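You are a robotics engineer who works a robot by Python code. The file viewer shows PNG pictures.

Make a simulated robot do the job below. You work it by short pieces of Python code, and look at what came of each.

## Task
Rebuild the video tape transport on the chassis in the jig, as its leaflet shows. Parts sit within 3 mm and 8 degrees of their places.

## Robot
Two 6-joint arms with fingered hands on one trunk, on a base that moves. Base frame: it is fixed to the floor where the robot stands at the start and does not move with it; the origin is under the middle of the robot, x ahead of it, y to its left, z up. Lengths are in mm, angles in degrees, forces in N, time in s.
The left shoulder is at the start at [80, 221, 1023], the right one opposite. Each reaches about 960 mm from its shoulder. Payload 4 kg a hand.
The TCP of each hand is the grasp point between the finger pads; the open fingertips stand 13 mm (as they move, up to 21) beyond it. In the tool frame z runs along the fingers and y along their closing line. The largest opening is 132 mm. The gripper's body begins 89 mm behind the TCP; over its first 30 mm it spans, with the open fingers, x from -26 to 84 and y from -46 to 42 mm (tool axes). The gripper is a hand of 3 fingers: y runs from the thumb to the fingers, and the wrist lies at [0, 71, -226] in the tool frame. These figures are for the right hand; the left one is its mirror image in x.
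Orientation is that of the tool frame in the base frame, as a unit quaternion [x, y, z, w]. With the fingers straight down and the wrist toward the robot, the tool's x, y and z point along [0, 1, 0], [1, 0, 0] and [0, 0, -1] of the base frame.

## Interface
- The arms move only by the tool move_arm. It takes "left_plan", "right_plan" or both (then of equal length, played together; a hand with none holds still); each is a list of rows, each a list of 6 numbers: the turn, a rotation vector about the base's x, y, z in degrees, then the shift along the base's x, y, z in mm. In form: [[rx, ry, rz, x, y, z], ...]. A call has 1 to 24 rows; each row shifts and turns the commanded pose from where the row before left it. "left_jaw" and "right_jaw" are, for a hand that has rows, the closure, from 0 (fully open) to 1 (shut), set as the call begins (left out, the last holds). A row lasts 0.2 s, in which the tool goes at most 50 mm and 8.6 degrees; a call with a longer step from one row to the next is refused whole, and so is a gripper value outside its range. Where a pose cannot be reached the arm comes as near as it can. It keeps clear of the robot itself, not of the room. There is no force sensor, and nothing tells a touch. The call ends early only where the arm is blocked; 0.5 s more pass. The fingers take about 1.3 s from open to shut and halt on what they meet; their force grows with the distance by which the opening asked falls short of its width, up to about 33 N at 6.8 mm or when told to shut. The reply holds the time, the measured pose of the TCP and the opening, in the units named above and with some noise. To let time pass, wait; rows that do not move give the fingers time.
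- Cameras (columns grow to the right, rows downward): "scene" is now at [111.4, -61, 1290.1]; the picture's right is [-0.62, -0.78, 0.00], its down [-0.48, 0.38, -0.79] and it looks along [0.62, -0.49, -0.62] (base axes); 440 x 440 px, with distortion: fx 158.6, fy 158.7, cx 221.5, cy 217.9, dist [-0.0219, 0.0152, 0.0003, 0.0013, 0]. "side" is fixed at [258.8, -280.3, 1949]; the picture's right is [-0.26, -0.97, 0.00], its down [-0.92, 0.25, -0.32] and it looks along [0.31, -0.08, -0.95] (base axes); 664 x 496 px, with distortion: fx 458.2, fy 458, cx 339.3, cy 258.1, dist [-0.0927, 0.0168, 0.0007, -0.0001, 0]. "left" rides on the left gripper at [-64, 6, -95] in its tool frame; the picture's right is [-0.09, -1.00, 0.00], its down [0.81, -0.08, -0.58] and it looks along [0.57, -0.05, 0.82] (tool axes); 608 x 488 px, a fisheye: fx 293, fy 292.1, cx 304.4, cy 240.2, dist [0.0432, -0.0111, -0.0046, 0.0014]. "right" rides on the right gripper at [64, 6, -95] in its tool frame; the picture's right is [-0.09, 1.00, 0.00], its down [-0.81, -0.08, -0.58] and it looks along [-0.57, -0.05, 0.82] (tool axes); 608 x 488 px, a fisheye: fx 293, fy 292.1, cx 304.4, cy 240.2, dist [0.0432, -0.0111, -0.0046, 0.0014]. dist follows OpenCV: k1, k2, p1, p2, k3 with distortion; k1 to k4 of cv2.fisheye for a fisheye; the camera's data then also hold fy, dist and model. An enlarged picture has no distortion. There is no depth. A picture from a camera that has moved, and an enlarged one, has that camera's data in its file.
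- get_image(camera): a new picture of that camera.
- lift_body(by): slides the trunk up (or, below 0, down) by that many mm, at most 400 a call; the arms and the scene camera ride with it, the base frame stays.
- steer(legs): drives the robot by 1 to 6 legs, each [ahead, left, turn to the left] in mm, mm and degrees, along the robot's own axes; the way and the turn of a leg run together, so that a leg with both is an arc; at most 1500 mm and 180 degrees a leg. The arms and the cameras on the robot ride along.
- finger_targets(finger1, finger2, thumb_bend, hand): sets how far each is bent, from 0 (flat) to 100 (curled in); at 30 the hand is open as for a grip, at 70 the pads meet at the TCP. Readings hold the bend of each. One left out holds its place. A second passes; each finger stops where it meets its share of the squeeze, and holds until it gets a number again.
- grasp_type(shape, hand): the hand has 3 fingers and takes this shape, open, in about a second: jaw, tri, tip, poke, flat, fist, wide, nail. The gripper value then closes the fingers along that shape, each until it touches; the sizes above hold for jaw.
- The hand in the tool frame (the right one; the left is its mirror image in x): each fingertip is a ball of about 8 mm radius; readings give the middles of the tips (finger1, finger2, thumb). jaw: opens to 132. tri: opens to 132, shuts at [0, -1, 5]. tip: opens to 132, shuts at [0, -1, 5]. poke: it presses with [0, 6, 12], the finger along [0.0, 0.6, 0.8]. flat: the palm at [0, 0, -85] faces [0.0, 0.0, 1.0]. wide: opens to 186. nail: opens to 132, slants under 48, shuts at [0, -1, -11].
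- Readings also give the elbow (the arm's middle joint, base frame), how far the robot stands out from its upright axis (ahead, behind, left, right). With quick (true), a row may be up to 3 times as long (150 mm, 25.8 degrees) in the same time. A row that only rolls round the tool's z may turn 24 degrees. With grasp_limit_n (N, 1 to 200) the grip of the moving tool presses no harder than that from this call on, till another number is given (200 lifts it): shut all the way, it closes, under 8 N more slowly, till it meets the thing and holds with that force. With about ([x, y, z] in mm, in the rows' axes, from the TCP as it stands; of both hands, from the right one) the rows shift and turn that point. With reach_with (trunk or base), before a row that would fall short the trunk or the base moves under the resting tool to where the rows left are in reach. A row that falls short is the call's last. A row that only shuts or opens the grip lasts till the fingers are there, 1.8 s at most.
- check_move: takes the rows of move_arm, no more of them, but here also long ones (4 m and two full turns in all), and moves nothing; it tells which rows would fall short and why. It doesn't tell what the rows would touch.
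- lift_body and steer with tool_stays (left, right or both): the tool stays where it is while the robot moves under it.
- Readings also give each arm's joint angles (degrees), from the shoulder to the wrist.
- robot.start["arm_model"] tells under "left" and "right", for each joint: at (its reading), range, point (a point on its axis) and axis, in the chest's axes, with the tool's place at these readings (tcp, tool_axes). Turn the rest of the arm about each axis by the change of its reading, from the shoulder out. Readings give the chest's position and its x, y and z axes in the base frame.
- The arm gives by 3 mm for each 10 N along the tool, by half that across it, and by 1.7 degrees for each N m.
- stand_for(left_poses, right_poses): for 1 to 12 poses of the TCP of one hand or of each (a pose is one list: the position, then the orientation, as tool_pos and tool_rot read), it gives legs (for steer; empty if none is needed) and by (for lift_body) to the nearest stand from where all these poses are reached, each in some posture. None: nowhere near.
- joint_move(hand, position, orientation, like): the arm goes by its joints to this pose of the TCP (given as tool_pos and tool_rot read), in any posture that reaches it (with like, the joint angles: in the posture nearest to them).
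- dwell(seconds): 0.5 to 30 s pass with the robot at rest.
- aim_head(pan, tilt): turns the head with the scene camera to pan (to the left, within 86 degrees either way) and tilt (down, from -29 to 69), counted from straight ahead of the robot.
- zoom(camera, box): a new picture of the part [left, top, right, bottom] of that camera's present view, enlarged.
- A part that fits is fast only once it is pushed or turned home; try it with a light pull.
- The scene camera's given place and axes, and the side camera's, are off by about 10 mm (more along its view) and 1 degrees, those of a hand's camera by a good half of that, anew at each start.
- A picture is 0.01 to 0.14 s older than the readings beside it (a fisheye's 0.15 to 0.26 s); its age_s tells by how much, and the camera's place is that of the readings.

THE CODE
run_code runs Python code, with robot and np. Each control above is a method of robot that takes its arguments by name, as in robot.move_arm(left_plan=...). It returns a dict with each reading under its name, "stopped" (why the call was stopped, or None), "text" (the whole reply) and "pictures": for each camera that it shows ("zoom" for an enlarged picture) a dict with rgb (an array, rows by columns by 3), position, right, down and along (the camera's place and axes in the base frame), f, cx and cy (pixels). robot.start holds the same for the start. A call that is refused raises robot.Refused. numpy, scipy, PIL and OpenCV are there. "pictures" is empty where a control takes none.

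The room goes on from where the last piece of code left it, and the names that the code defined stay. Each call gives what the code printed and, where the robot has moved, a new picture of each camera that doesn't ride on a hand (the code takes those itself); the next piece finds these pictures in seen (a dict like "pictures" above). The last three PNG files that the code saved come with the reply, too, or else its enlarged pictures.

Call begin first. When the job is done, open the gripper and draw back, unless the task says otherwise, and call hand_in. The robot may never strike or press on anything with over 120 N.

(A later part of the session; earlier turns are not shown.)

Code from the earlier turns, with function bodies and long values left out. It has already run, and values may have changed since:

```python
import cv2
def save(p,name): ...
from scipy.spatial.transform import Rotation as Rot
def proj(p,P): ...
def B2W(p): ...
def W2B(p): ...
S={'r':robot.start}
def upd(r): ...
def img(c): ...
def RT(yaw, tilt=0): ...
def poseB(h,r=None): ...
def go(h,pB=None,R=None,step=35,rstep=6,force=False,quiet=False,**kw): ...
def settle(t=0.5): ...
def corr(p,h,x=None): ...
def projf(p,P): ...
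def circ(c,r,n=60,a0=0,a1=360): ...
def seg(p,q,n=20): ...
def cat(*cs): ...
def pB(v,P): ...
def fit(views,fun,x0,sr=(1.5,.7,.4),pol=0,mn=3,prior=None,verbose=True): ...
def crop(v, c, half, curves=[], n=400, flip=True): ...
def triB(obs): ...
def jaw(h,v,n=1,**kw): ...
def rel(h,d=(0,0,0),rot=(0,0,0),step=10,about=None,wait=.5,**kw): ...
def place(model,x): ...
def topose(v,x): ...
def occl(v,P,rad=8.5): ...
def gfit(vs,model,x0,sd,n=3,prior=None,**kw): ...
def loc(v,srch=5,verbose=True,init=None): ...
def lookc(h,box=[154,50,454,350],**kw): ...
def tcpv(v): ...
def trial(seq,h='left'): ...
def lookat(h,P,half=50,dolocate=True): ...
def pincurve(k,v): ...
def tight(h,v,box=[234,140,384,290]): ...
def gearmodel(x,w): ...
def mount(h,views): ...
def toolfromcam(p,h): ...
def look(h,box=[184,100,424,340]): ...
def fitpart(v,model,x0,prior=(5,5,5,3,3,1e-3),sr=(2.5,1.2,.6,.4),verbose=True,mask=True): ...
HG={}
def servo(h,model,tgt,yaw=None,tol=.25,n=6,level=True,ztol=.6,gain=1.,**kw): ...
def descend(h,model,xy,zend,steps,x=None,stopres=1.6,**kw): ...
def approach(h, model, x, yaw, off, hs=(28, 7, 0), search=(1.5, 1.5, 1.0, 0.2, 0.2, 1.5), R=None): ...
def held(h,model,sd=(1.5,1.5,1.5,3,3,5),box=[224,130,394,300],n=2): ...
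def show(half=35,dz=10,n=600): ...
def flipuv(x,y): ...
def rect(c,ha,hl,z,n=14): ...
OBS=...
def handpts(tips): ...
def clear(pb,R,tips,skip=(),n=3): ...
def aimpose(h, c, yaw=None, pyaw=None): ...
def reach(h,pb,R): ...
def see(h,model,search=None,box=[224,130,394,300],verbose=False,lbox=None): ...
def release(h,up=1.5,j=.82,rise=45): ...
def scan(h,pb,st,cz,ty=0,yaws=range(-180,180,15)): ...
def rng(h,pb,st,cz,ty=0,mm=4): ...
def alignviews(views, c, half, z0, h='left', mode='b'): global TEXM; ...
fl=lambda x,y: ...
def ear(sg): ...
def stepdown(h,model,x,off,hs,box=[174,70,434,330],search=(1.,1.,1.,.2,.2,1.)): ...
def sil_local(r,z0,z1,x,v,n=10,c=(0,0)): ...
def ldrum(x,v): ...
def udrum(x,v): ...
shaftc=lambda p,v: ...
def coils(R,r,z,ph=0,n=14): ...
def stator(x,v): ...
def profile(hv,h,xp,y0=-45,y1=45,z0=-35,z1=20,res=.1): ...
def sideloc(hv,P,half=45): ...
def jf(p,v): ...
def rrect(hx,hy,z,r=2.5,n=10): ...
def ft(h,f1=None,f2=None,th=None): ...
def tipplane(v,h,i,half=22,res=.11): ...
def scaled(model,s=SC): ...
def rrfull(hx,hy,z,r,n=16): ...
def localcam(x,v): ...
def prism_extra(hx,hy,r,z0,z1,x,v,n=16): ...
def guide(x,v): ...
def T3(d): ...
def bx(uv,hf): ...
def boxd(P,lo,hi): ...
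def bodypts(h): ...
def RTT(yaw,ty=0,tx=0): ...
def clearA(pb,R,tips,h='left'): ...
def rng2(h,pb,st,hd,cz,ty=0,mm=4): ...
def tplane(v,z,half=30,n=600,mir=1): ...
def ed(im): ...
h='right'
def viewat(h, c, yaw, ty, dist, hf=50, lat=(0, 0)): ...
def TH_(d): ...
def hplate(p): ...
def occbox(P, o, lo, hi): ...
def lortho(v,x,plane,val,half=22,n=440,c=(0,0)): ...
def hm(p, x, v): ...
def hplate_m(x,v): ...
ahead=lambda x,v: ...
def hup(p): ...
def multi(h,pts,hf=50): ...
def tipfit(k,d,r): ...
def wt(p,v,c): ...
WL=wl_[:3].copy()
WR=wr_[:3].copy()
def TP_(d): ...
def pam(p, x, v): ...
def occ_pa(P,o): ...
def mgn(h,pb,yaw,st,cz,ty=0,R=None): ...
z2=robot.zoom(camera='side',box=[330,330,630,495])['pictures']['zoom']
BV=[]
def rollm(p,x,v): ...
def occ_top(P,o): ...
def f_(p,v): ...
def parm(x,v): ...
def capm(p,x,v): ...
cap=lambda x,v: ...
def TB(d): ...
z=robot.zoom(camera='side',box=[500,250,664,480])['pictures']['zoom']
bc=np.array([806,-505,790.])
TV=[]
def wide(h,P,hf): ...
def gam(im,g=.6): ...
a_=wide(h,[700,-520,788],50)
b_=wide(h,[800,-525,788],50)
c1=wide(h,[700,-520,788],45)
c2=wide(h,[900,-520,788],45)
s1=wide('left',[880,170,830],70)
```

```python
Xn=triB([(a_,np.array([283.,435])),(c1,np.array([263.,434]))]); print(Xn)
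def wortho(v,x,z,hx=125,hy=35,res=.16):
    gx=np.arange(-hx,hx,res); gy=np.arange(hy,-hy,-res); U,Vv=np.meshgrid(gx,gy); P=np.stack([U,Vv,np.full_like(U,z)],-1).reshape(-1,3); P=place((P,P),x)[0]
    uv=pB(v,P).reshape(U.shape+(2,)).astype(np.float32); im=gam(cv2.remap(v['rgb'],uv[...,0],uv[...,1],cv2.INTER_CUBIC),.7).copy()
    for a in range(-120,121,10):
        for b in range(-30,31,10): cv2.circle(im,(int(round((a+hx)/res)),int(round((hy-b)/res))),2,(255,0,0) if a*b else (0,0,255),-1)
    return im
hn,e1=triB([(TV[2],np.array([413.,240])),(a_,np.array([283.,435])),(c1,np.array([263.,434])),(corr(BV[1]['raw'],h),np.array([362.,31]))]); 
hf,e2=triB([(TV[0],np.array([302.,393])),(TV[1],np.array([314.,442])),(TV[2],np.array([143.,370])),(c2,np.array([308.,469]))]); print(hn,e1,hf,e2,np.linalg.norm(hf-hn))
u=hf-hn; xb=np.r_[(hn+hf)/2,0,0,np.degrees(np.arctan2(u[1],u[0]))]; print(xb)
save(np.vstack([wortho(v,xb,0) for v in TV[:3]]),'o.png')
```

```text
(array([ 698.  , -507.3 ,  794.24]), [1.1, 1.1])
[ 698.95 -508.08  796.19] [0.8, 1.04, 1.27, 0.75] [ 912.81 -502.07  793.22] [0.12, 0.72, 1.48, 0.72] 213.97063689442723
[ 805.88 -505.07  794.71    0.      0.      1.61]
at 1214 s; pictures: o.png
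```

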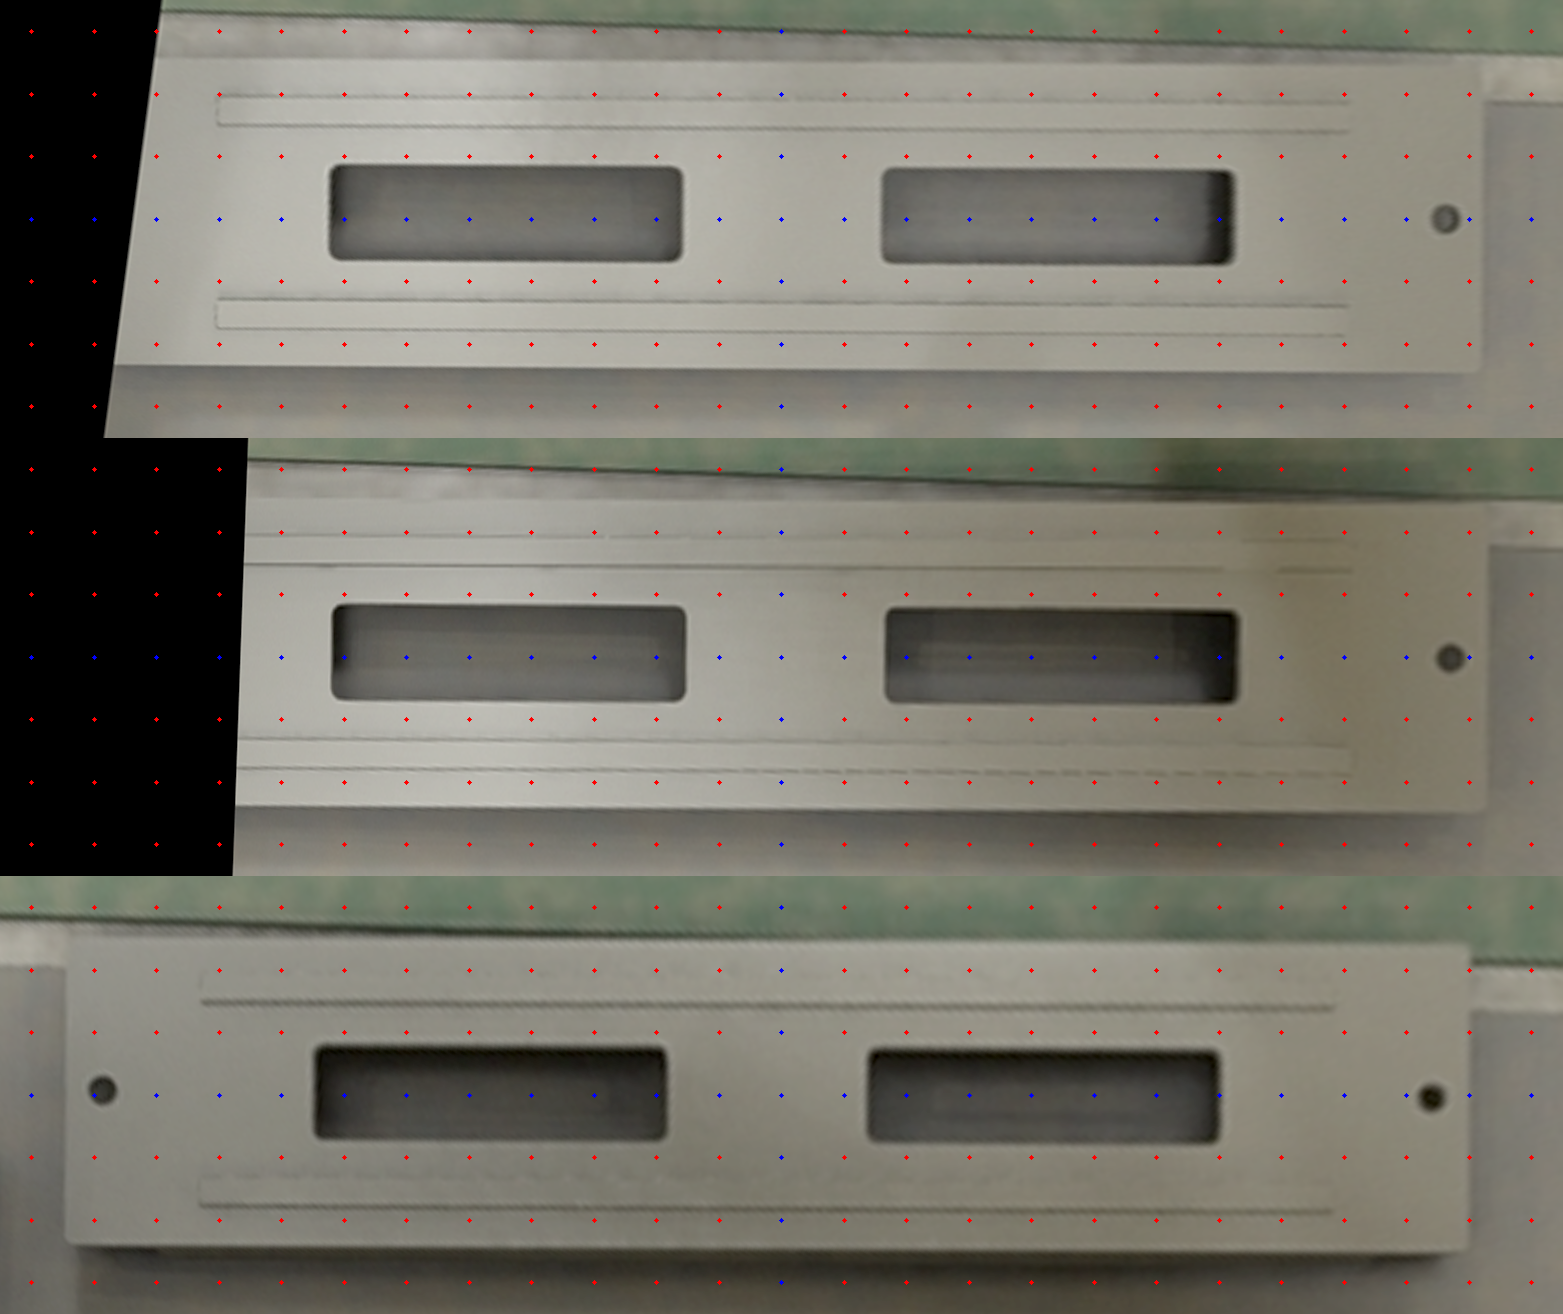

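```python
go(h,[830,-520,910],RT(150,0)); go(h,[806,-505,900],RT(92,0))
def sideprof(v,xp,y0,y1,z0=-40,z1=22,res=.125):
    p,R=v['tool']; ys=np.arange(y0,y1,res); zs=np.arange(z0,z1,res); Y,Zz=np.meshgrid(ys,zs); P=p+R.apply(np.stack([np.full(Y.size,xp),Y.ravel(),Zz.ravel()],1)); uv=projf(v,P).reshape(Y.shape+(2,)).astype(np.float32)
    im=gam(cv2.remap(v['rgb'],uv[...,0],uv[...,1],cv2.INTER_CUBIC),.7).copy()
    for y in range(-80,90,10):
        for z_ in range(-40,25,10): cv2.circle(im,(int((y-y0)/res),int((z_-z0)/res)),2,(255,0,0) if z_ else (0,0,255),-1)
    return im
ims=[]
for shp,vals in (('jaw',(.62,)),('nail',(.5,.56,.62,.68))):
    upd(robot.grasp_type(shape=shp,hand=h))
    for j in vals:
        jaw(h,j,grasp_limit_n=8); settle(.5); print(shp,j,S['r']['right_gripper_width'],S['r']['right_fingertips'],S['r']['right_bend'])
        v=look(h,[174,150,444,420]); ims.append(np.hstack([sideprof(v,0,-62,-8),sideprof(v,12,8,62)]))
save(np.vstack([np.hstack(ims[:2]),np.hstack(ims[3:5])]),'o.png')
```

```text
right at [ 829.8 -520.1  908.7] yaw 149.9 tilt 0.2 w 105.9 mg 15
right at [ 805.9 -503.5  901.7] yaw 92.1 tilt 0.4 w 105.9 mg 11
jaw 0.62 49.4 [[12.2, 33.0, 4.9], [-12.2, 33.4, 5.3], [-0.3, -33.7, 3.5]] [55.0, 55.0, 55.0]
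nail 0.5 66.0 [[11.9, 39.8, 1.0], [-11.8, 39.0, 0.3], [0.4, -40.5, 0.5]] [52.0, 52.0, 48.0]
nail 0.56 58.1 [[11.8, 36.8, -4.3], [-12.4, 36.7, -3.9], [-0.2, -38.3, -5.4]] [54.0, 54.0, 48.0]
nail 0.62 50.6 [[12.2, 32.5, -9.2], [-12.1, 33.4, -8.6], [0.3, -34.2, -9.8]] [58.0, 58.0, 48.0]
nail 0.68 41.8 [[12.0, 28.9, -10.5], [-11.3, 28.6, -10.8], [-0.2, -29.4, -11.8]] [61.0, 61.0, 48.0]
at 1230 s; pictures: scene, side, o.png
```

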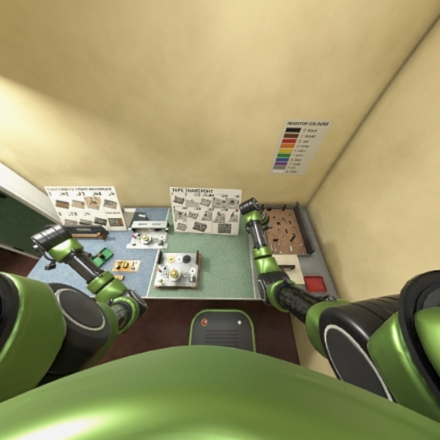

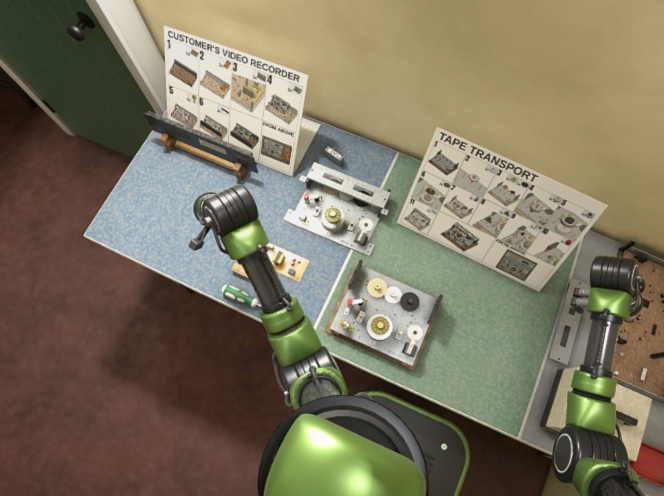

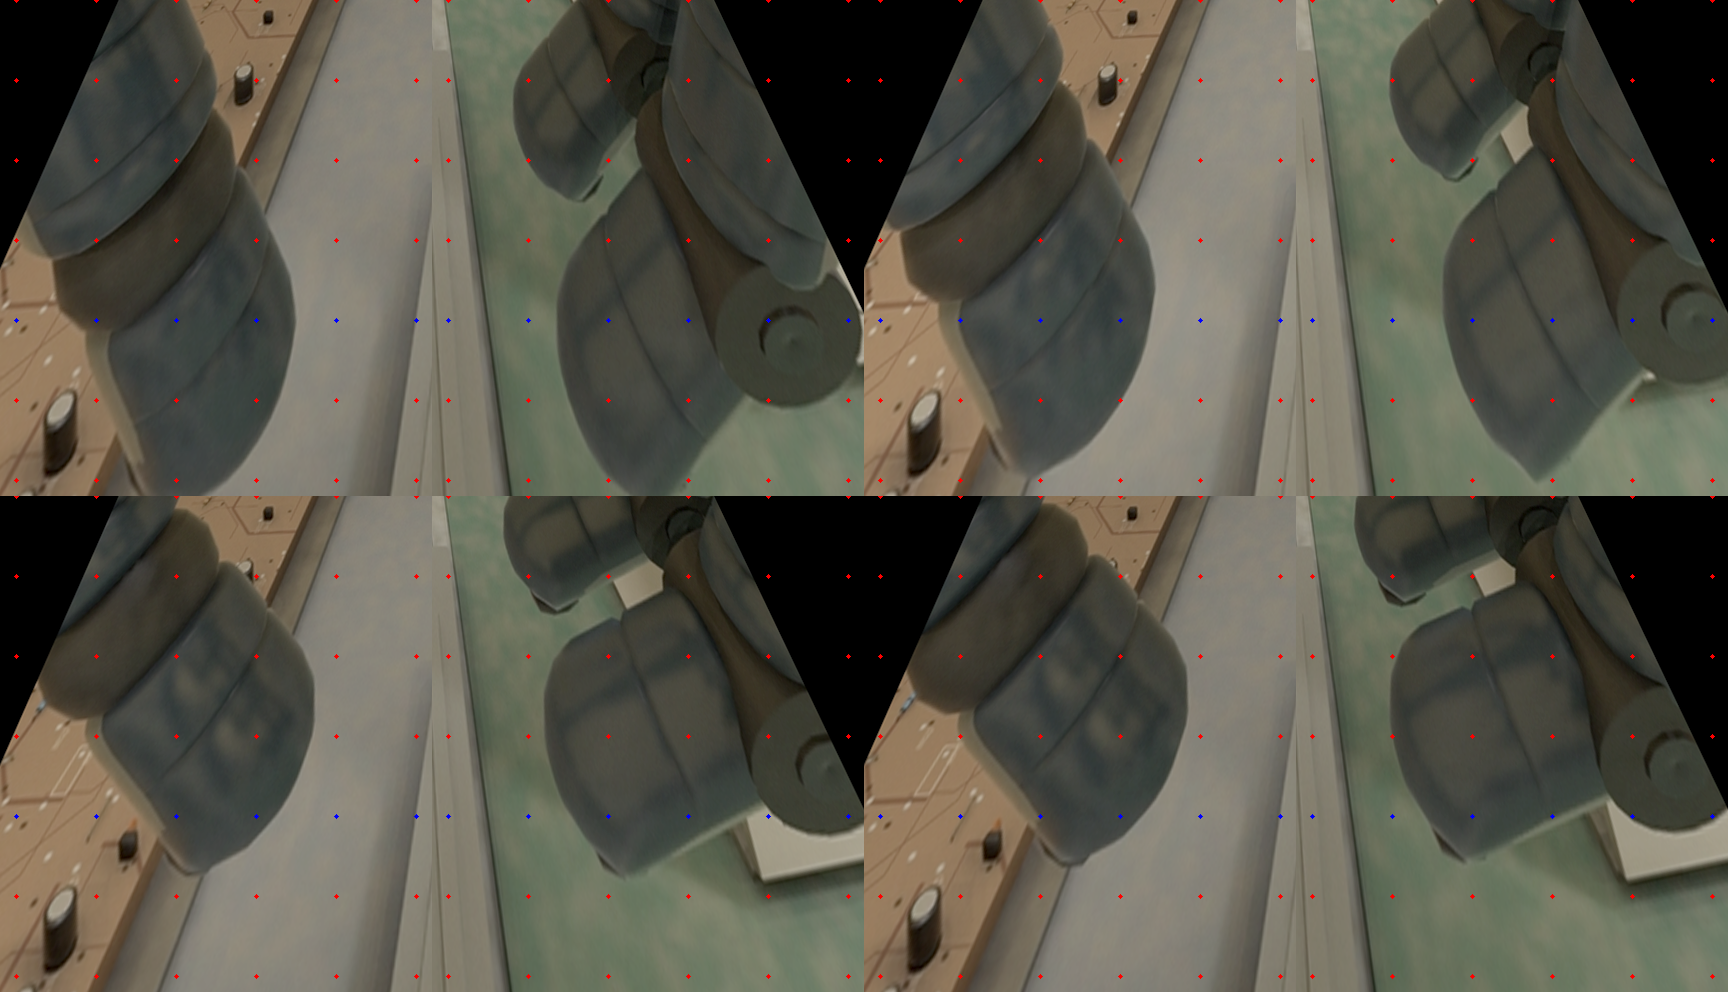

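```python
upd(robot.grasp_type(shape='jaw',hand=h)); jaw(h,.5,grasp_limit_n=8)
def shift(m,d): return m[0]+np.array(d,float),m[1]
def barm(p):
    # origin: middle of the top face.  p: half length, half width, window centre, window half length, window half width, window r, hole r, hole x
    w=cat(rrfull(p[3],p[4],0,p[5],14))
    return cat(seg([-112,-p[1],0],[112,-p[1],0],70),seg([112,p[1],0],[-112,p[1],0],70),seg([p[0],-22,0],[p[0],22,0],16),seg([-p[0],22,0],[-p[0],-22,0],16),shift(w,[p[2],0,0]),shift(w,[-p[2],0,0]),circ([p[7],0,0],p[6],20),circ([-p[7],0,0],p[6],20))
bp0=np.array([114,25,45,28.5,8,2,2.35,108]); bar=barm(bp0)
xb=np.array([805.5,-504.8,791.8,0,0,1.3]); XB=[]
for v in TV:
    x,cu=gfit(v,bar,xb,(1.5,1.5,1,.3,.3,.3),n=2); XB.append(x)
def fb(q,v):
    i=[id(w) for w in TV].index(id(v)); x=q[7+6*i:13+6*i]; m=barm(np.r_[q[:7],108]); k=~occl(v,place(bar,XB[i])[0]); return place((m[0][k],m[1][k]),x)
q=fit(TV,fb,np.r_[bp0[:7],np.ravel(XB)],sr=(.6,.4,.3),prior=[1]*7+[2,2,2,1,1,1]*len(TV)); bp=np.r_[q[:7],108]; bar=barm(bp); barS=scaled(bar); XB=q[7:].reshape(-1,6); print(XB.round(2))
save(np.hstack([crop(TV[i],XB[i][:3],120,[place(bar,XB[i])],n=800) for i in (0,2)]),'o.png')
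```

```text
search [0.833, 0.833] fit [806.36, -504.82, 791.69, 0.52, -0.1, 1.29] med 0.045 inl 0.85 n 292
search [0.8, 0.8] fit [806.61, -504.61, 791.74, 0.05, -0.25, 1.32] med 0.098 inl 0.85 n 278
search [0.938, 0.938] fit [803.39, -503.96, 791.63, 0.3, -0.15, 1.25] med 0.118 inl 0.62 n 334
search [0.893, 0.893] fit [806.15, -504.28, 792.22, 0.62, -0.09, 1.11] med 0.116 inl 0.58 n 334
fit [114.01, 25.04, 44.94, 28.79, 7.81, 2.53, 2.14, 806.53, -504.83, 791.45, 0.38, -0.05, 1.28, 806.87, -504.62, 791.69, 0.25, -0.01, 1.3, 803.57, -503.89, 791.54, 0.19, -0.01, 1.28, 806.25, -504.24, 792.17, 0.46, 0.03, 1.18] med 0.066 inl 0.86 n 1253
[[ 806.53 -504.83  791.45    0.38   -0.05    1.28]
 [ 806.87 -504.62  791.69    0.25   -0.01    1.3 ]
 [ 803.57 -503.89  791.54    0.19   -0.01    1.28]
 [ 806.25 -504.24  792.17    0.46    0.03    1.18]]
at 1233 s; pictures: scene, side, o.png
```

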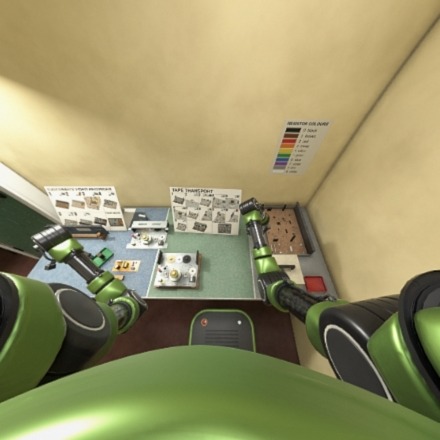

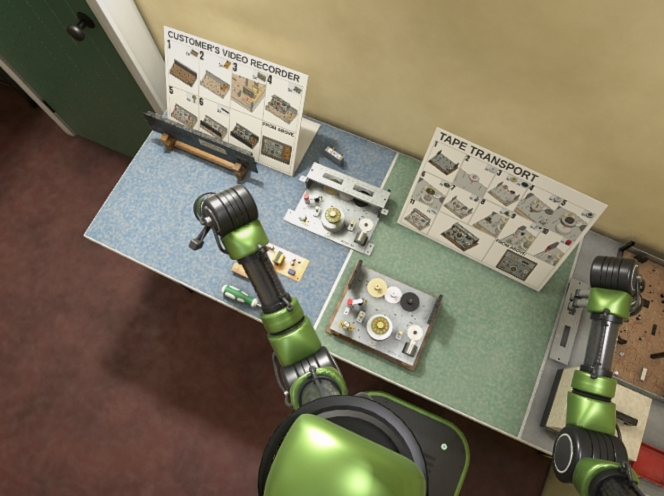

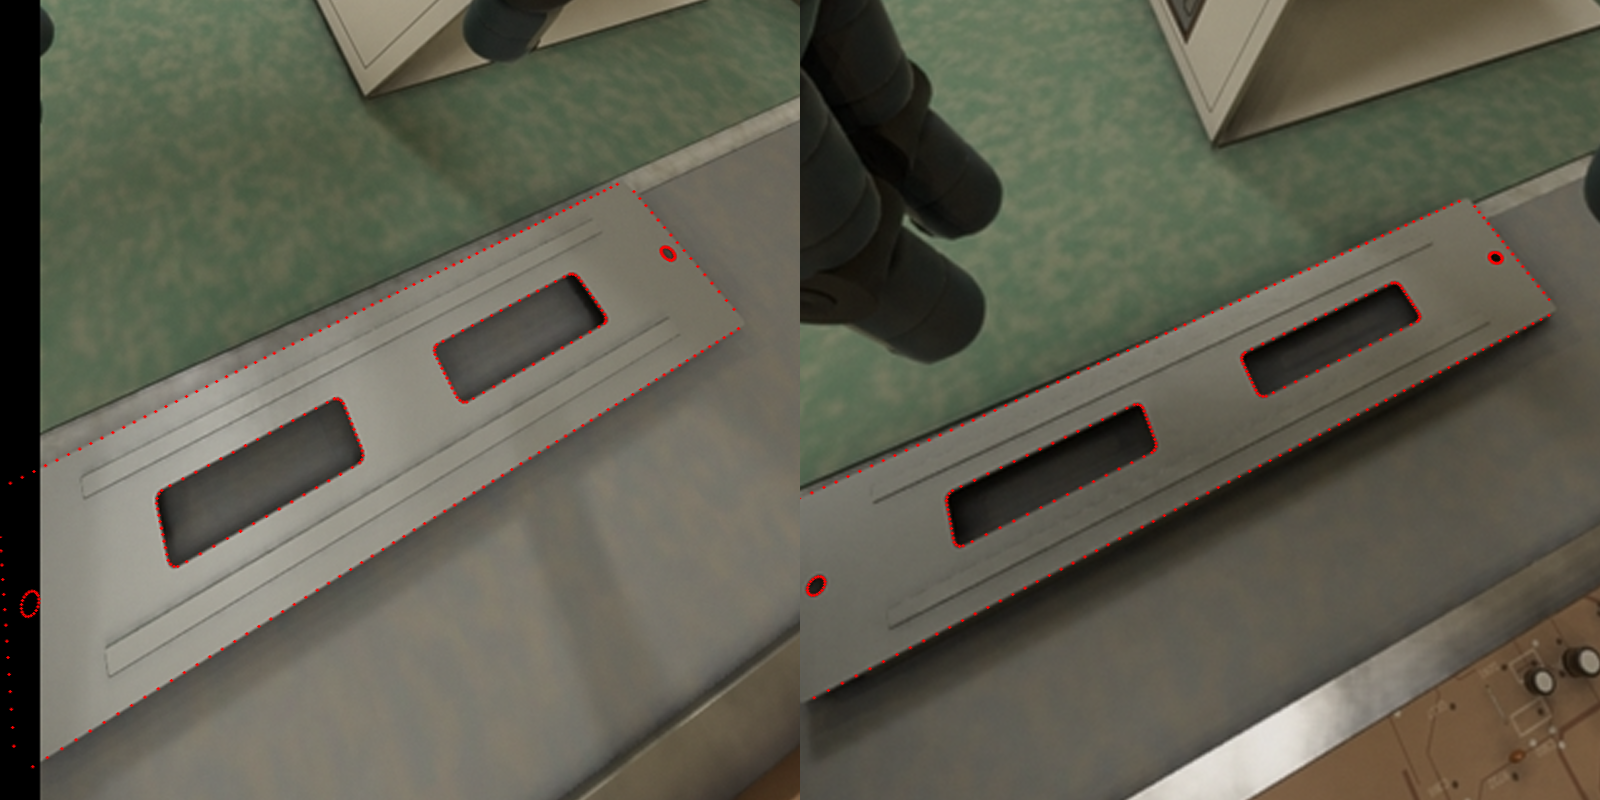

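```python
i0=np.hstack([gam(lortho(TV[3],XB[3],'y',-25.04,half=20,n=400,c=(cx,-5))) for cx in (-95,0,95)])
RBp=RT(91.3); offB=np.array([0,-.2,4.8]); BB=[129,0,479,350]; SRB=(1.,1.,1.,.25,.15,.25)
xb=np.r_[XB[:,:3].mean(0),0,0,1.28]
print(clear(xb[:3]-W2B(RBp.apply(offB)),RBp,S['r']['right_fingertips'],(),3))
go(h,xb[:3]-W2B(RBp.apply(offB))+[0,0,45],RBp); settle()
v=look(h,BB); x,cu=gfit(v,bar,xb,(2,2,1.,.3,.2,.3),n=2); S['last']=(v,v,x,cu)
x=stepdown(h,bar,x,offB,[18,4],box=BB,search=SRB); print(S['r']['right_fingertips'],poseB(h))
save(i0,'f.png'); save(np.hstack([crop(S['last'][0],x[:3],75,[S['last'][3]],n=700),cv2.resize(img(h)['rgb'],(872,700))]),'o.png')
```

```text
[(18.9, 'vcr'), (102.0, 'case'), (154.3, 'handle')]
right at [ 805.  -504.8  841.8] yaw 91.3 tilt 0.1 w 66.0 mg 15
search [0.827, 0.826] fit [805.25, -506.05, 793.29, 0.12, -0.15, 1.36] med 0.074 inl 0.87 n 287
search [0.772] fit [803.86, -504.95, 792.64, 0.14, -0.12, 1.23] med 0.066 inl 0.87 n 263
   in tool [-0.64  0.27 21.95]
search [0.774] fit [805.55, -504.93, 791.54, 0.05, -0.16, 1.19] med 0.058 inl 0.92 n 272
   in tool [ 0.07 -0.45  8.51]
[[12.5, 40.6, 4.8], [-12.8, 40.9, 5.6], [0.6, -42.6, 3.4]] (array([ 803.04, -503.98,  801.8 ]), np.float64(91.31728789474948), np.float64(0.11455664365884453))
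at 1237 s; pictures: scene, side, f.png, o.png
```

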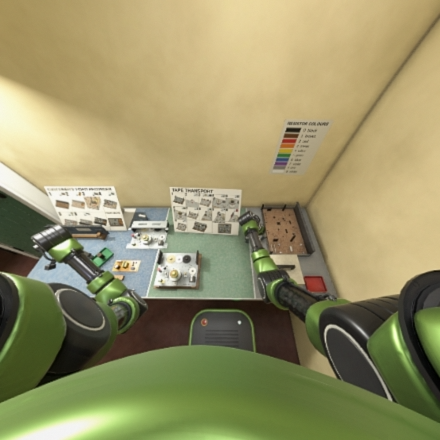

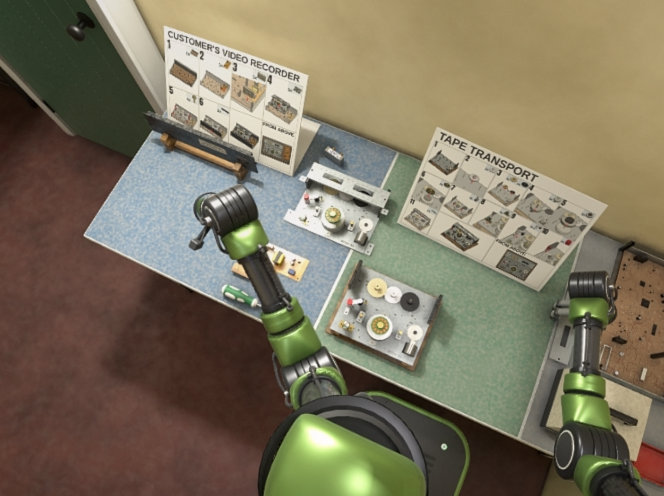

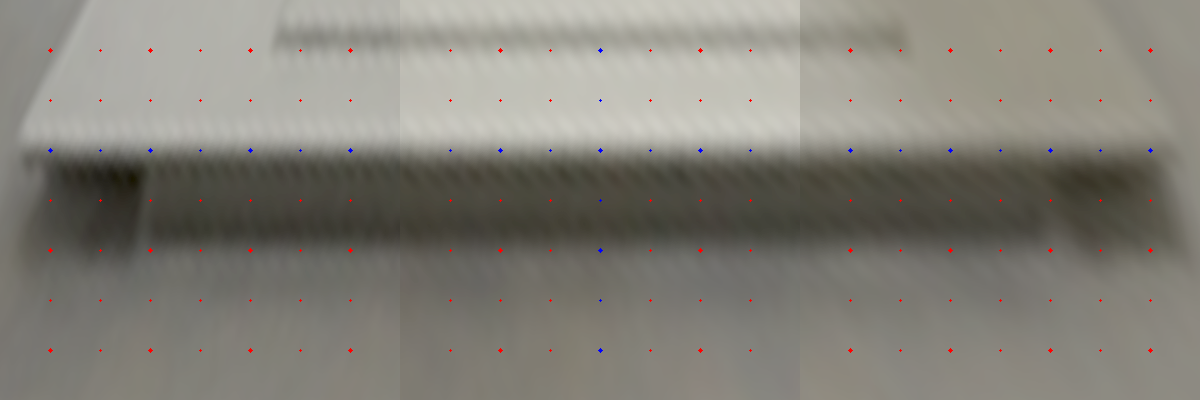

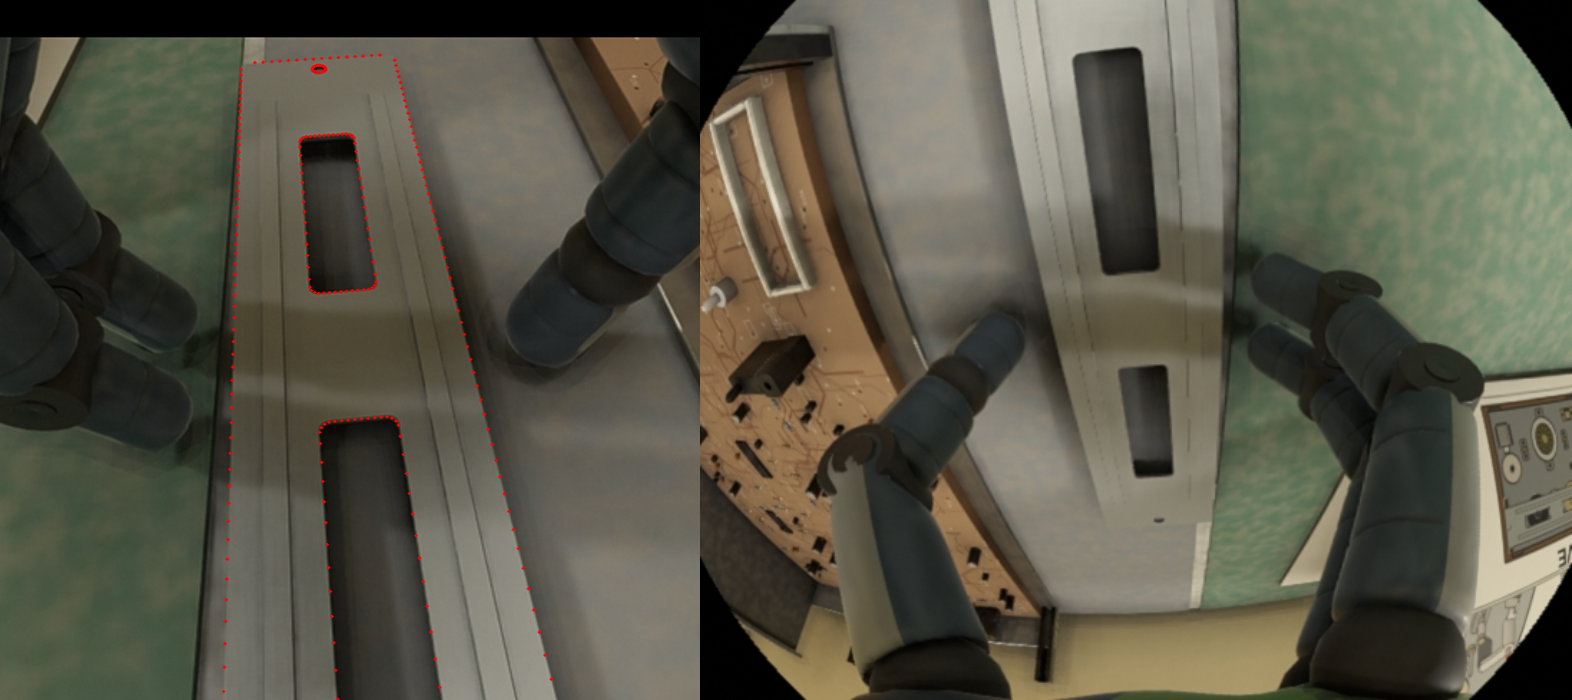

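```python
jaw(h,.565); settle(.5)
x=stepdown(h,bar,x,np.array([0,-.3,4.8]),[1.5,0],box=BB,search=SRB); print(S['r']['right_fingertips'],poseB(h))
if HG[h][0][2]>5.1:
    rel(h,[0,0,-.7]); x=held(h,bar,SRB,BB,n=1)
FB=[214,150,404,340]; i0=look(h,FB)['rgb']
jaw(h,1.,grasp_limit_n=6); settle(.5); x=held(h,bar,(1,1,1,1,.5,.7),BB); i1=look(h,FB)['rgb']
save(np.hstack([gam(i0),gam(i1)]),'o.png')
```

```text
search [0.774] fit [806.45, -505.69, 792.12, 0.01, -0.08, 1.33] med 0.063 inl 0.92 n 267
   in tool [ 0.64 -0.09  6.62]
search [0.781] fit [806.11, -505.64, 792.26, 0.01, -0.05, 1.28] med 0.056 inl 0.93 n 267
   in tool [0.51 0.07 4.96]
[[12.5, 37.0, 5.6], [-11.8, 37.6, 5.2], [0.0, -37.3, 3.7]] (array([ 804.  , -504.36,  797.2 ]), np.float64(91.31728789474948), np.float64(0.11455664365884453))
search [0.765, 0.765] fit [806.11, -505.81, 792.18, -0.08, -0.06, 1.27] med 0.059 inl 0.92 n 258
   in tool [ 0.51 -0.08  4.94] w 46.4 [[11.9, 31.7, 4.9], [-12.1, 32.2, 5.1], [-0.1, -31.3, 4.2]]
at 1243 s; pictures: scene, side, o.png
```

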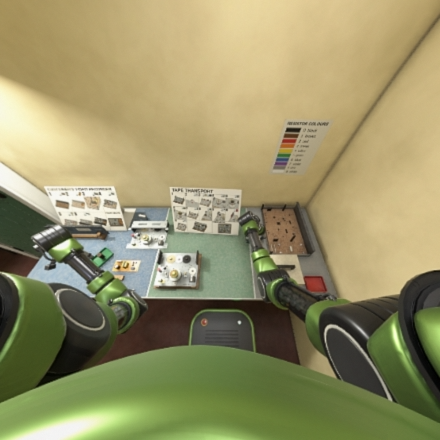

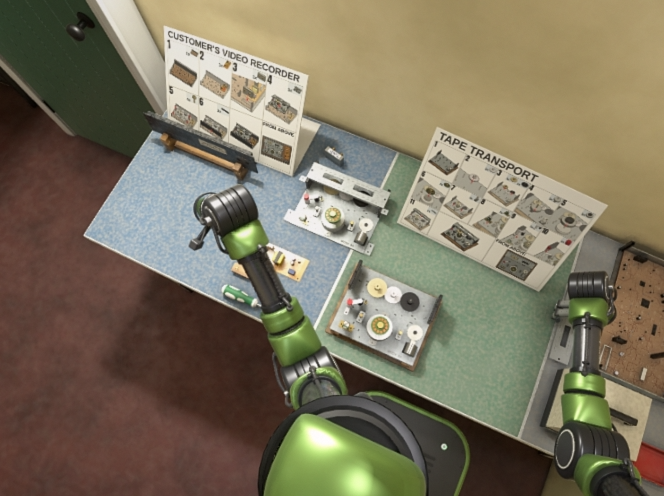

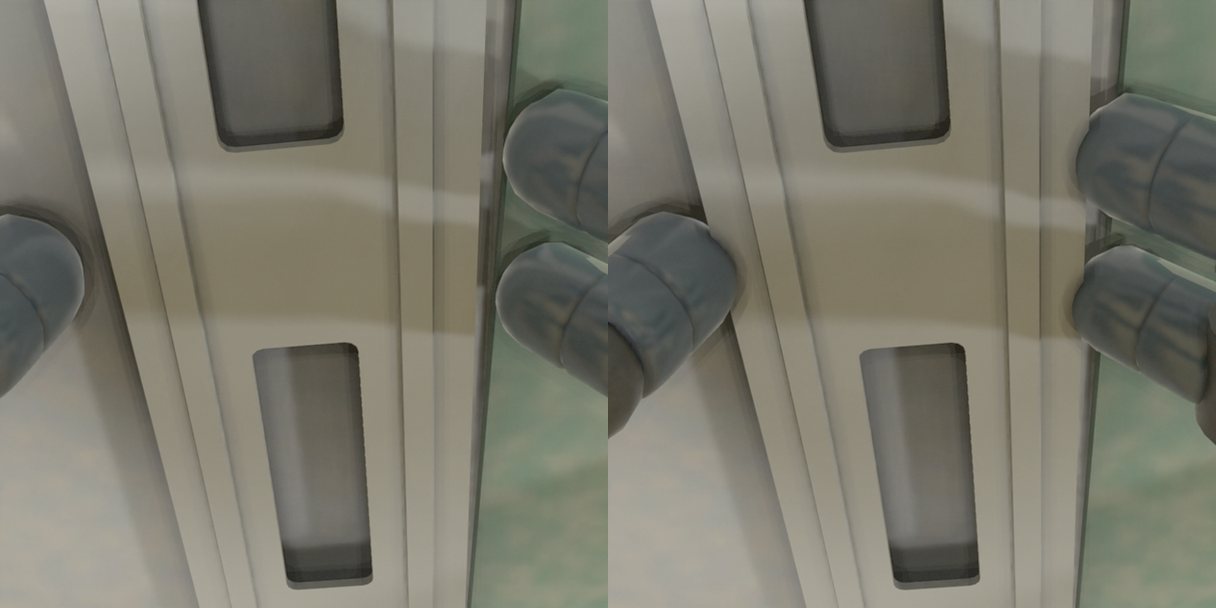

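```python
jaw(h,.575); rel(h,[0,0,0],rot=[.7,0,0]); x=held(h,bar,(.5,.5,.7,.3,.2,.3),BB,n=1)
for i in range(3):
    z0=HG[h][0][2]; rel(h,[0,0,-.9],step=1); x=held(h,bar,(.5,.5,.7,.3,.2,.3),BB,n=1); print('   gained',round(z0-HG[h][0][2],2),'up in tool',HG[h][1].apply([0,0,1.]).round(3))
    if z0-HG[h][0][2]<.3 and i>0: break
save(gam(look(h,FB)['rgb']),'o.png')
```

```text
search [0.777] fit [805.84, -504.88, 791.28, 0.19, -0.15, 1.24] med 0.054 inl 0.92 n 267
   in tool [ 0.4  -0.26  4.44] w 56.0 [[10.9, 35.8, 4.9], [-11.4, 36.2, 4.7], [0.0, -36.8, 4.6]]
search [0.78] fit [805.73, -504.91, 791.59, 0.17, -0.04, 1.27] med 0.058 inl 0.92 n 270
   in tool [ 0.23 -0.73  4.  ] w 55.9 [[10.9, 35.8, 4.9], [-11.4, 36.2, 4.7], [0.0, -36.8, 4.6]]
   gained 0.43 up in tool [ 0.    0.01 -1.  ]
search [0.782] fit [805.57, -505.05, 793.19, 0.23, -0.1, 1.24] med 0.058 inl 0.91 n 268
   in tool [ 0.15 -0.76  4.35] w 55.9 [[10.9, 35.8, 4.9], [-11.4, 36.2, 4.7], [0.0, -36.8, 4.6]]
   gained -0.34 up in tool [ 0.    0.01 -1.  ]
at 1247 s; pictures: scene, side, o.png
```

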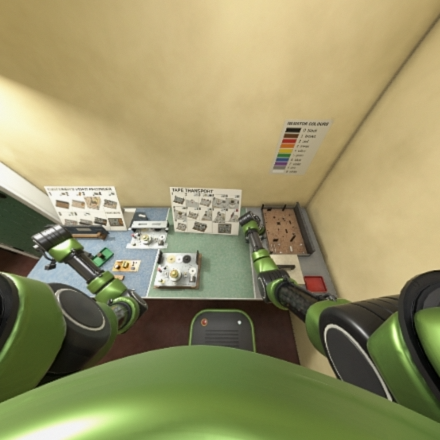

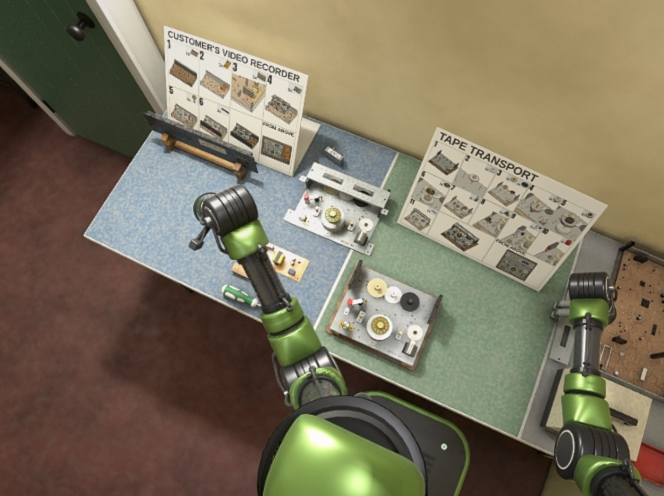

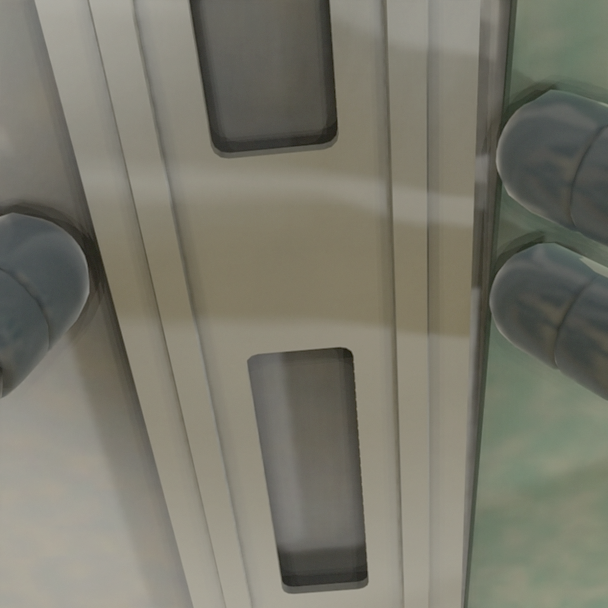

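```python
rel(h,[0,0,.6]); jaw(h,1.,grasp_limit_n=8); settle(.5); x=held(h,bar,(1,1,1,1,.5,.7),BB); i0=look(h,FB)['rgb']
rel(h,[0,0,5],step=1.5); x=held(h,bar,(1,1,2,2,2,.7),BB); settle(3); x=held(h,bar,(1,1,1,1,1,.7),BB); i1=look(h,FB)['rgb']
save(np.hstack([gam(i0),gam(i1)]),'o.png')
```

```text
search [0.715, 0.715] fit [804.77, -507.57, 792.16, 0.07, -0.17, 1.36] med 0.057 inl 0.92 n 245
   in tool [-0.34 -2.91  3.8 ] w 46.7 [[12.2, 28.8, 4.8], [-12.0, 29.6, 4.9], [-0.3, -33.7, 3.9]]
search [0.717, 0.717] fit [806.76, -506.39, 796.0, -0.32, 0.04, 1.38] med 0.045 inl 0.92 n 230
   in tool [-0.3  -2.38  4.13] w 46.0 [[12.1, 30.5, 5.0], [-12.2, 29.4, 4.7], [0.1, -32.4, 4.7]]
search [0.723, 0.723] fit [806.76, -506.39, 795.9, -0.36, 0.08, 1.37] med 0.043 inl 0.93 n 230
   in tool [-0.3  -2.38  4.13] w 46.4 [[12.0, 29.1, 4.8], [-12.0, 28.9, 4.9], [0.1, -32.4, 4.7]]
at 1254 s; pictures: scene, side, o.png
```

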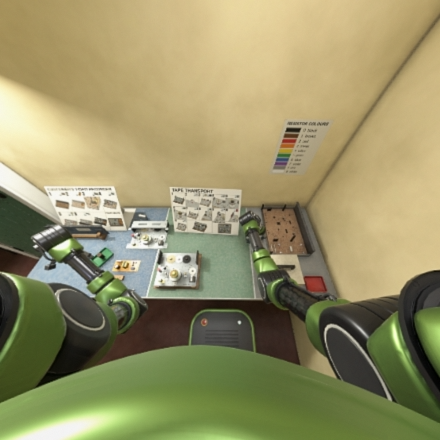

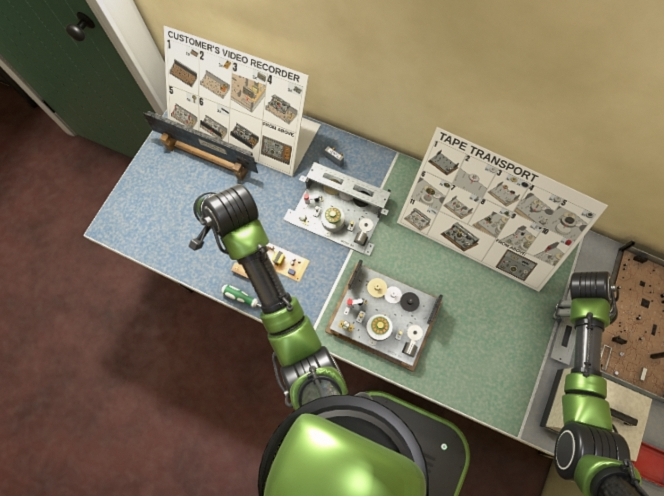

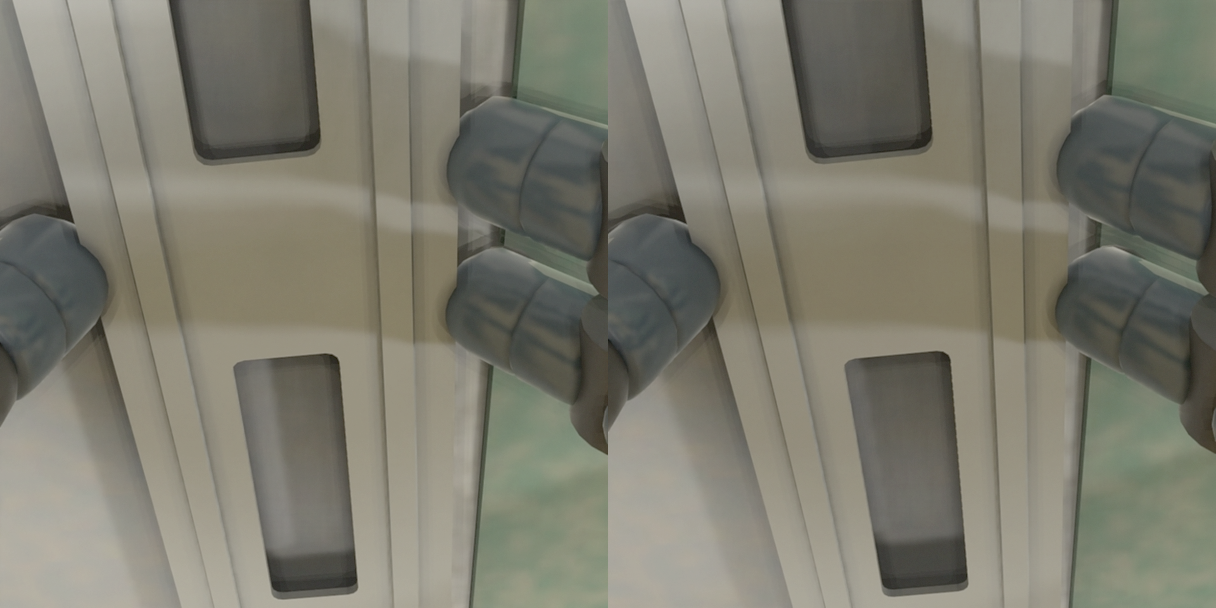

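```python
rel(h,[0,0,4],step=4,wait=0); rel(h,[0,0,-3],step=3,wait=0); rel(h,[6,0,0],step=6,wait=0); rel(h,[-6,4,0],step=8,wait=0); rel(h,rot=[0,0,2],wait=0); rel(h,rot=[0,0,-2],wait=0); settle(5)
x=held(h,bar,(1,1,1,1,1,.7),BB)
OBS['vpost']=('b',(700,730),(-600,-575),880)
def leafd(P):
    n=np.array([-1,0,.53]);n/=np.linalg.norm(n); return np.hypot(np.maximum(0,(P-[846,0,784])@n),np.maximum(0,np.maximum(-412-P[:,1],P[:,1]-30)))
def pathclear(c,pyaw,skip=()):
    pb,R=aimpose(h,c,pyaw=pyaw); P,Rr=handpts(S['r'][h+'_fingertips']); Bp=bodypts(h); P=W2B(R.apply(np.vstack([P,Bp])))+pb; Rr=np.r_[Rr,np.zeros(len(Bp))]
    g=np.mgrid[-114:114.1:6,-25:25.1:10,-9.6:.1:9.6].reshape(3,-1).T; g=g[(abs(g[:,0])<=102)|(g[:,2]>-1)]; P=np.vstack([P,Rot.from_euler('z',pyaw,degrees=True).apply(g)+c]); Rr=np.r_[Rr,np.zeros(len(g))]; out=[(round(float((leafd(P)-Rr).min()),1),'leaf')]
    for k,o in OBS.items():
        if k in skip: continue
        if o[0]=='b': dh=np.hypot(np.maximum(0,np.maximum(o[1][0]-P[:,0],P[:,0]-o[1][1])),np.maximum(0,np.maximum(o[2][0]-P[:,1],P[:,1]-o[2][1])))
        else: dh=np.maximum(0,np.linalg.norm(P[:,:2]-o[1],axis=1)-o[2])
        out.append((round(float((np.hypot(dh,np.maximum(0,P[:,2]-o[3]))-Rr).min()),1),k))
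    return sorted(out)[:2],(reach(h,pb,R) or [None])[0]
bcn=(WL[:2]+WR[:2])/2; byaw=np.degrees(np.arctan2(*(WL[:2]-WR[:2])[::-1])); print(bcn,byaw)
WP=[([810,-502,806],1.3),([810,-458,806],1.3),([760,-452,806],5),([725,-430,806],10),([705,-380,806],20),([695,-330,806],40),([690,-325,806],65),([680,-325,806],89.8),([677,-320,890],89.8),([677,-200,890],89.8),([677,-57,890],89.8),([677,-57,859],89.8)]
for c,y_ in WP: print(c,y_,pathclear(np.array(c,float),y_))
```

```text
search [0.779, 0.779] fit [805.8, -501.77, 797.02, -0.08, 0.31, 1.3] med 0.063 inl 0.94 n 261
   in tool [-0.31 -2.52  3.91] w 46.7 [[12.0, 29.1, 4.8], [-12.0, 28.9, 4.9], [0.1, -32.4, 4.7]]
[677.25 -57.37] 89.83374602555132
[810, -502, 806] 1.3 ([(13.1, 'case'), (34.5, 'vcr')], 23)
[810, -458, 806] 1.3 ([(18.4, 'leaf'), (28.0, 'case')], 21)
[760, -452, 806] 5 ([(5.2, 'leaf'), (23.2, 'case')], 18)
[725, -430, 806] 10 ([(17.5, 'leaf'), (35.6, 'case')], 18)
[705, -380, 806] 20 ([(32.7, 'leaf'), (67.5, 'case')], 19)
[695, -330, 806] 40 ([(52.4, 'leaf'), (81.6, 'jig')], 27)
[690, -325, 806] 65 ([(37.8, 'jig'), (41.3, 'wallR')], 42)
[680, -325, 806] 89.8 ([(37.6, 'jig'), (40.8, 'wallR')], 32)
[677, -320, 890] 89.8 ([(46.5, 'wpinR'), (48.4, 'wallR')], 27)
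[677, -200, 890] 89.8 ([(17.3, 'wpinR'), (23.0, 'wallR')], 38)
[677, -57, 890] 89.8 ([(18.0, 'wpinL'), (18.2, 'wpinR')], 40)
[677, -57, 859] 89.8 ([(1.6, 'wallL'), (1.6, 'wallR')], 44)
at 1264 s; pictures: scene, side, 2378_zoom.png
```

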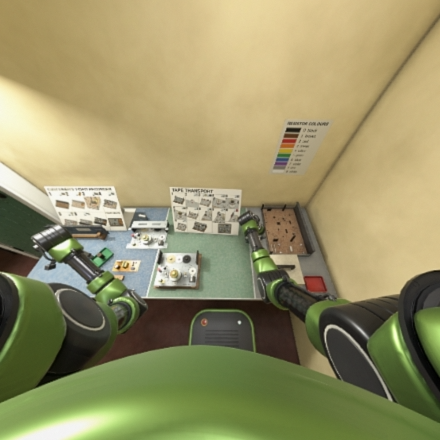

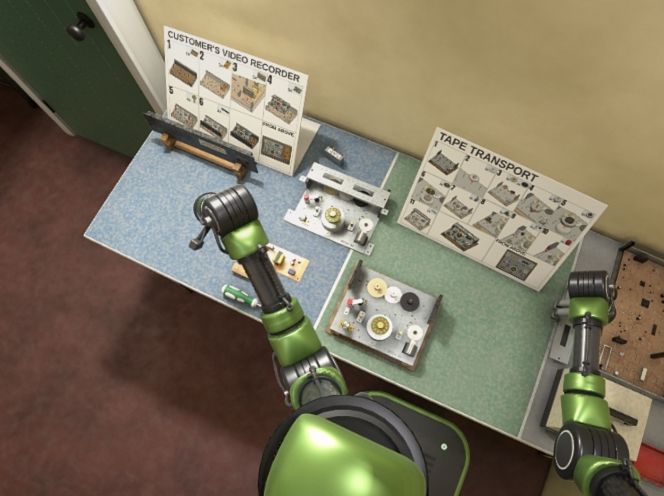

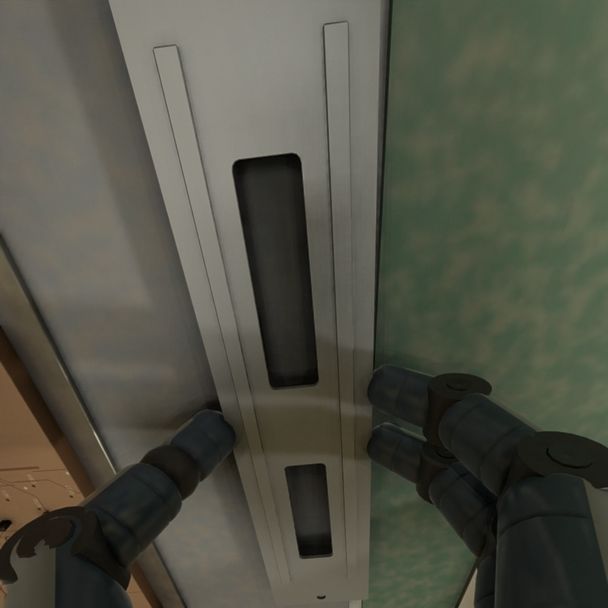

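```python
WP=[([810,-502,808],1.3),([810,-460,808],1.3),([760,-458,808],1.3),([718,-450,808],1.3),([700,-390,808],10),([695,-335,808],35),([690,-325,808],65),([680,-325,808],89.8)]
m=[]
for (c0,y0),(c1,y1) in zip(WP[:-1],WP[1:]):
    m.append(min((pathclear(np.array(c0)*(1-t)+np.array(c1)*t,y0*(1-t)+y1*t) for t in np.linspace(0,1,5)),key=lambda r_:r_[0][0][0]))
print(m)
assert min(r_[0][0][0] for r_ in m)>10
rel(h,[2,0,8],step=4,wait=0)
for c,y_ in WP:
    pb,R=aimpose(h,np.array(c,float),pyaw=y_); go(h,pb,R,step=9,rstep=2,quiet=True)
settle(); x=held(h,bar,(1,1,1,1,1,.7),BB); save(cv2.resize(img(h)['rgb'],(872,700)),'o.png')
```

```text
[([(13.1, 'case'), (35.6, 'vcr')], 23), ([(18.4, 'leaf'), (24.4, 'case')], 16), ([(15.5, 'leaf'), (28.4, 'case')], 15), ([(16.5, 'case'), (26.3, 'leaf')], 13), ([(37.2, 'leaf'), (65.2, 'case')], 13), ([(38.4, 'jig'), (41.3, 'wallR')], 42), ([(35.7, 'jig'), (38.2, 'wallR')], 45)]
search [0.831, 0.83] fit [682.15, -324.72, 806.39, -0.04, 0.6, 89.7] med 0.056 inl 0.94 n 279
   in tool [-0.35 -2.56  4.27] w 46.7 [[12.0, 29.1, 4.8], [-12.0, 28.9, 4.9], [0.1, -32.4, 4.7]]
at 1283 s; pictures: scene, side, o.png
```

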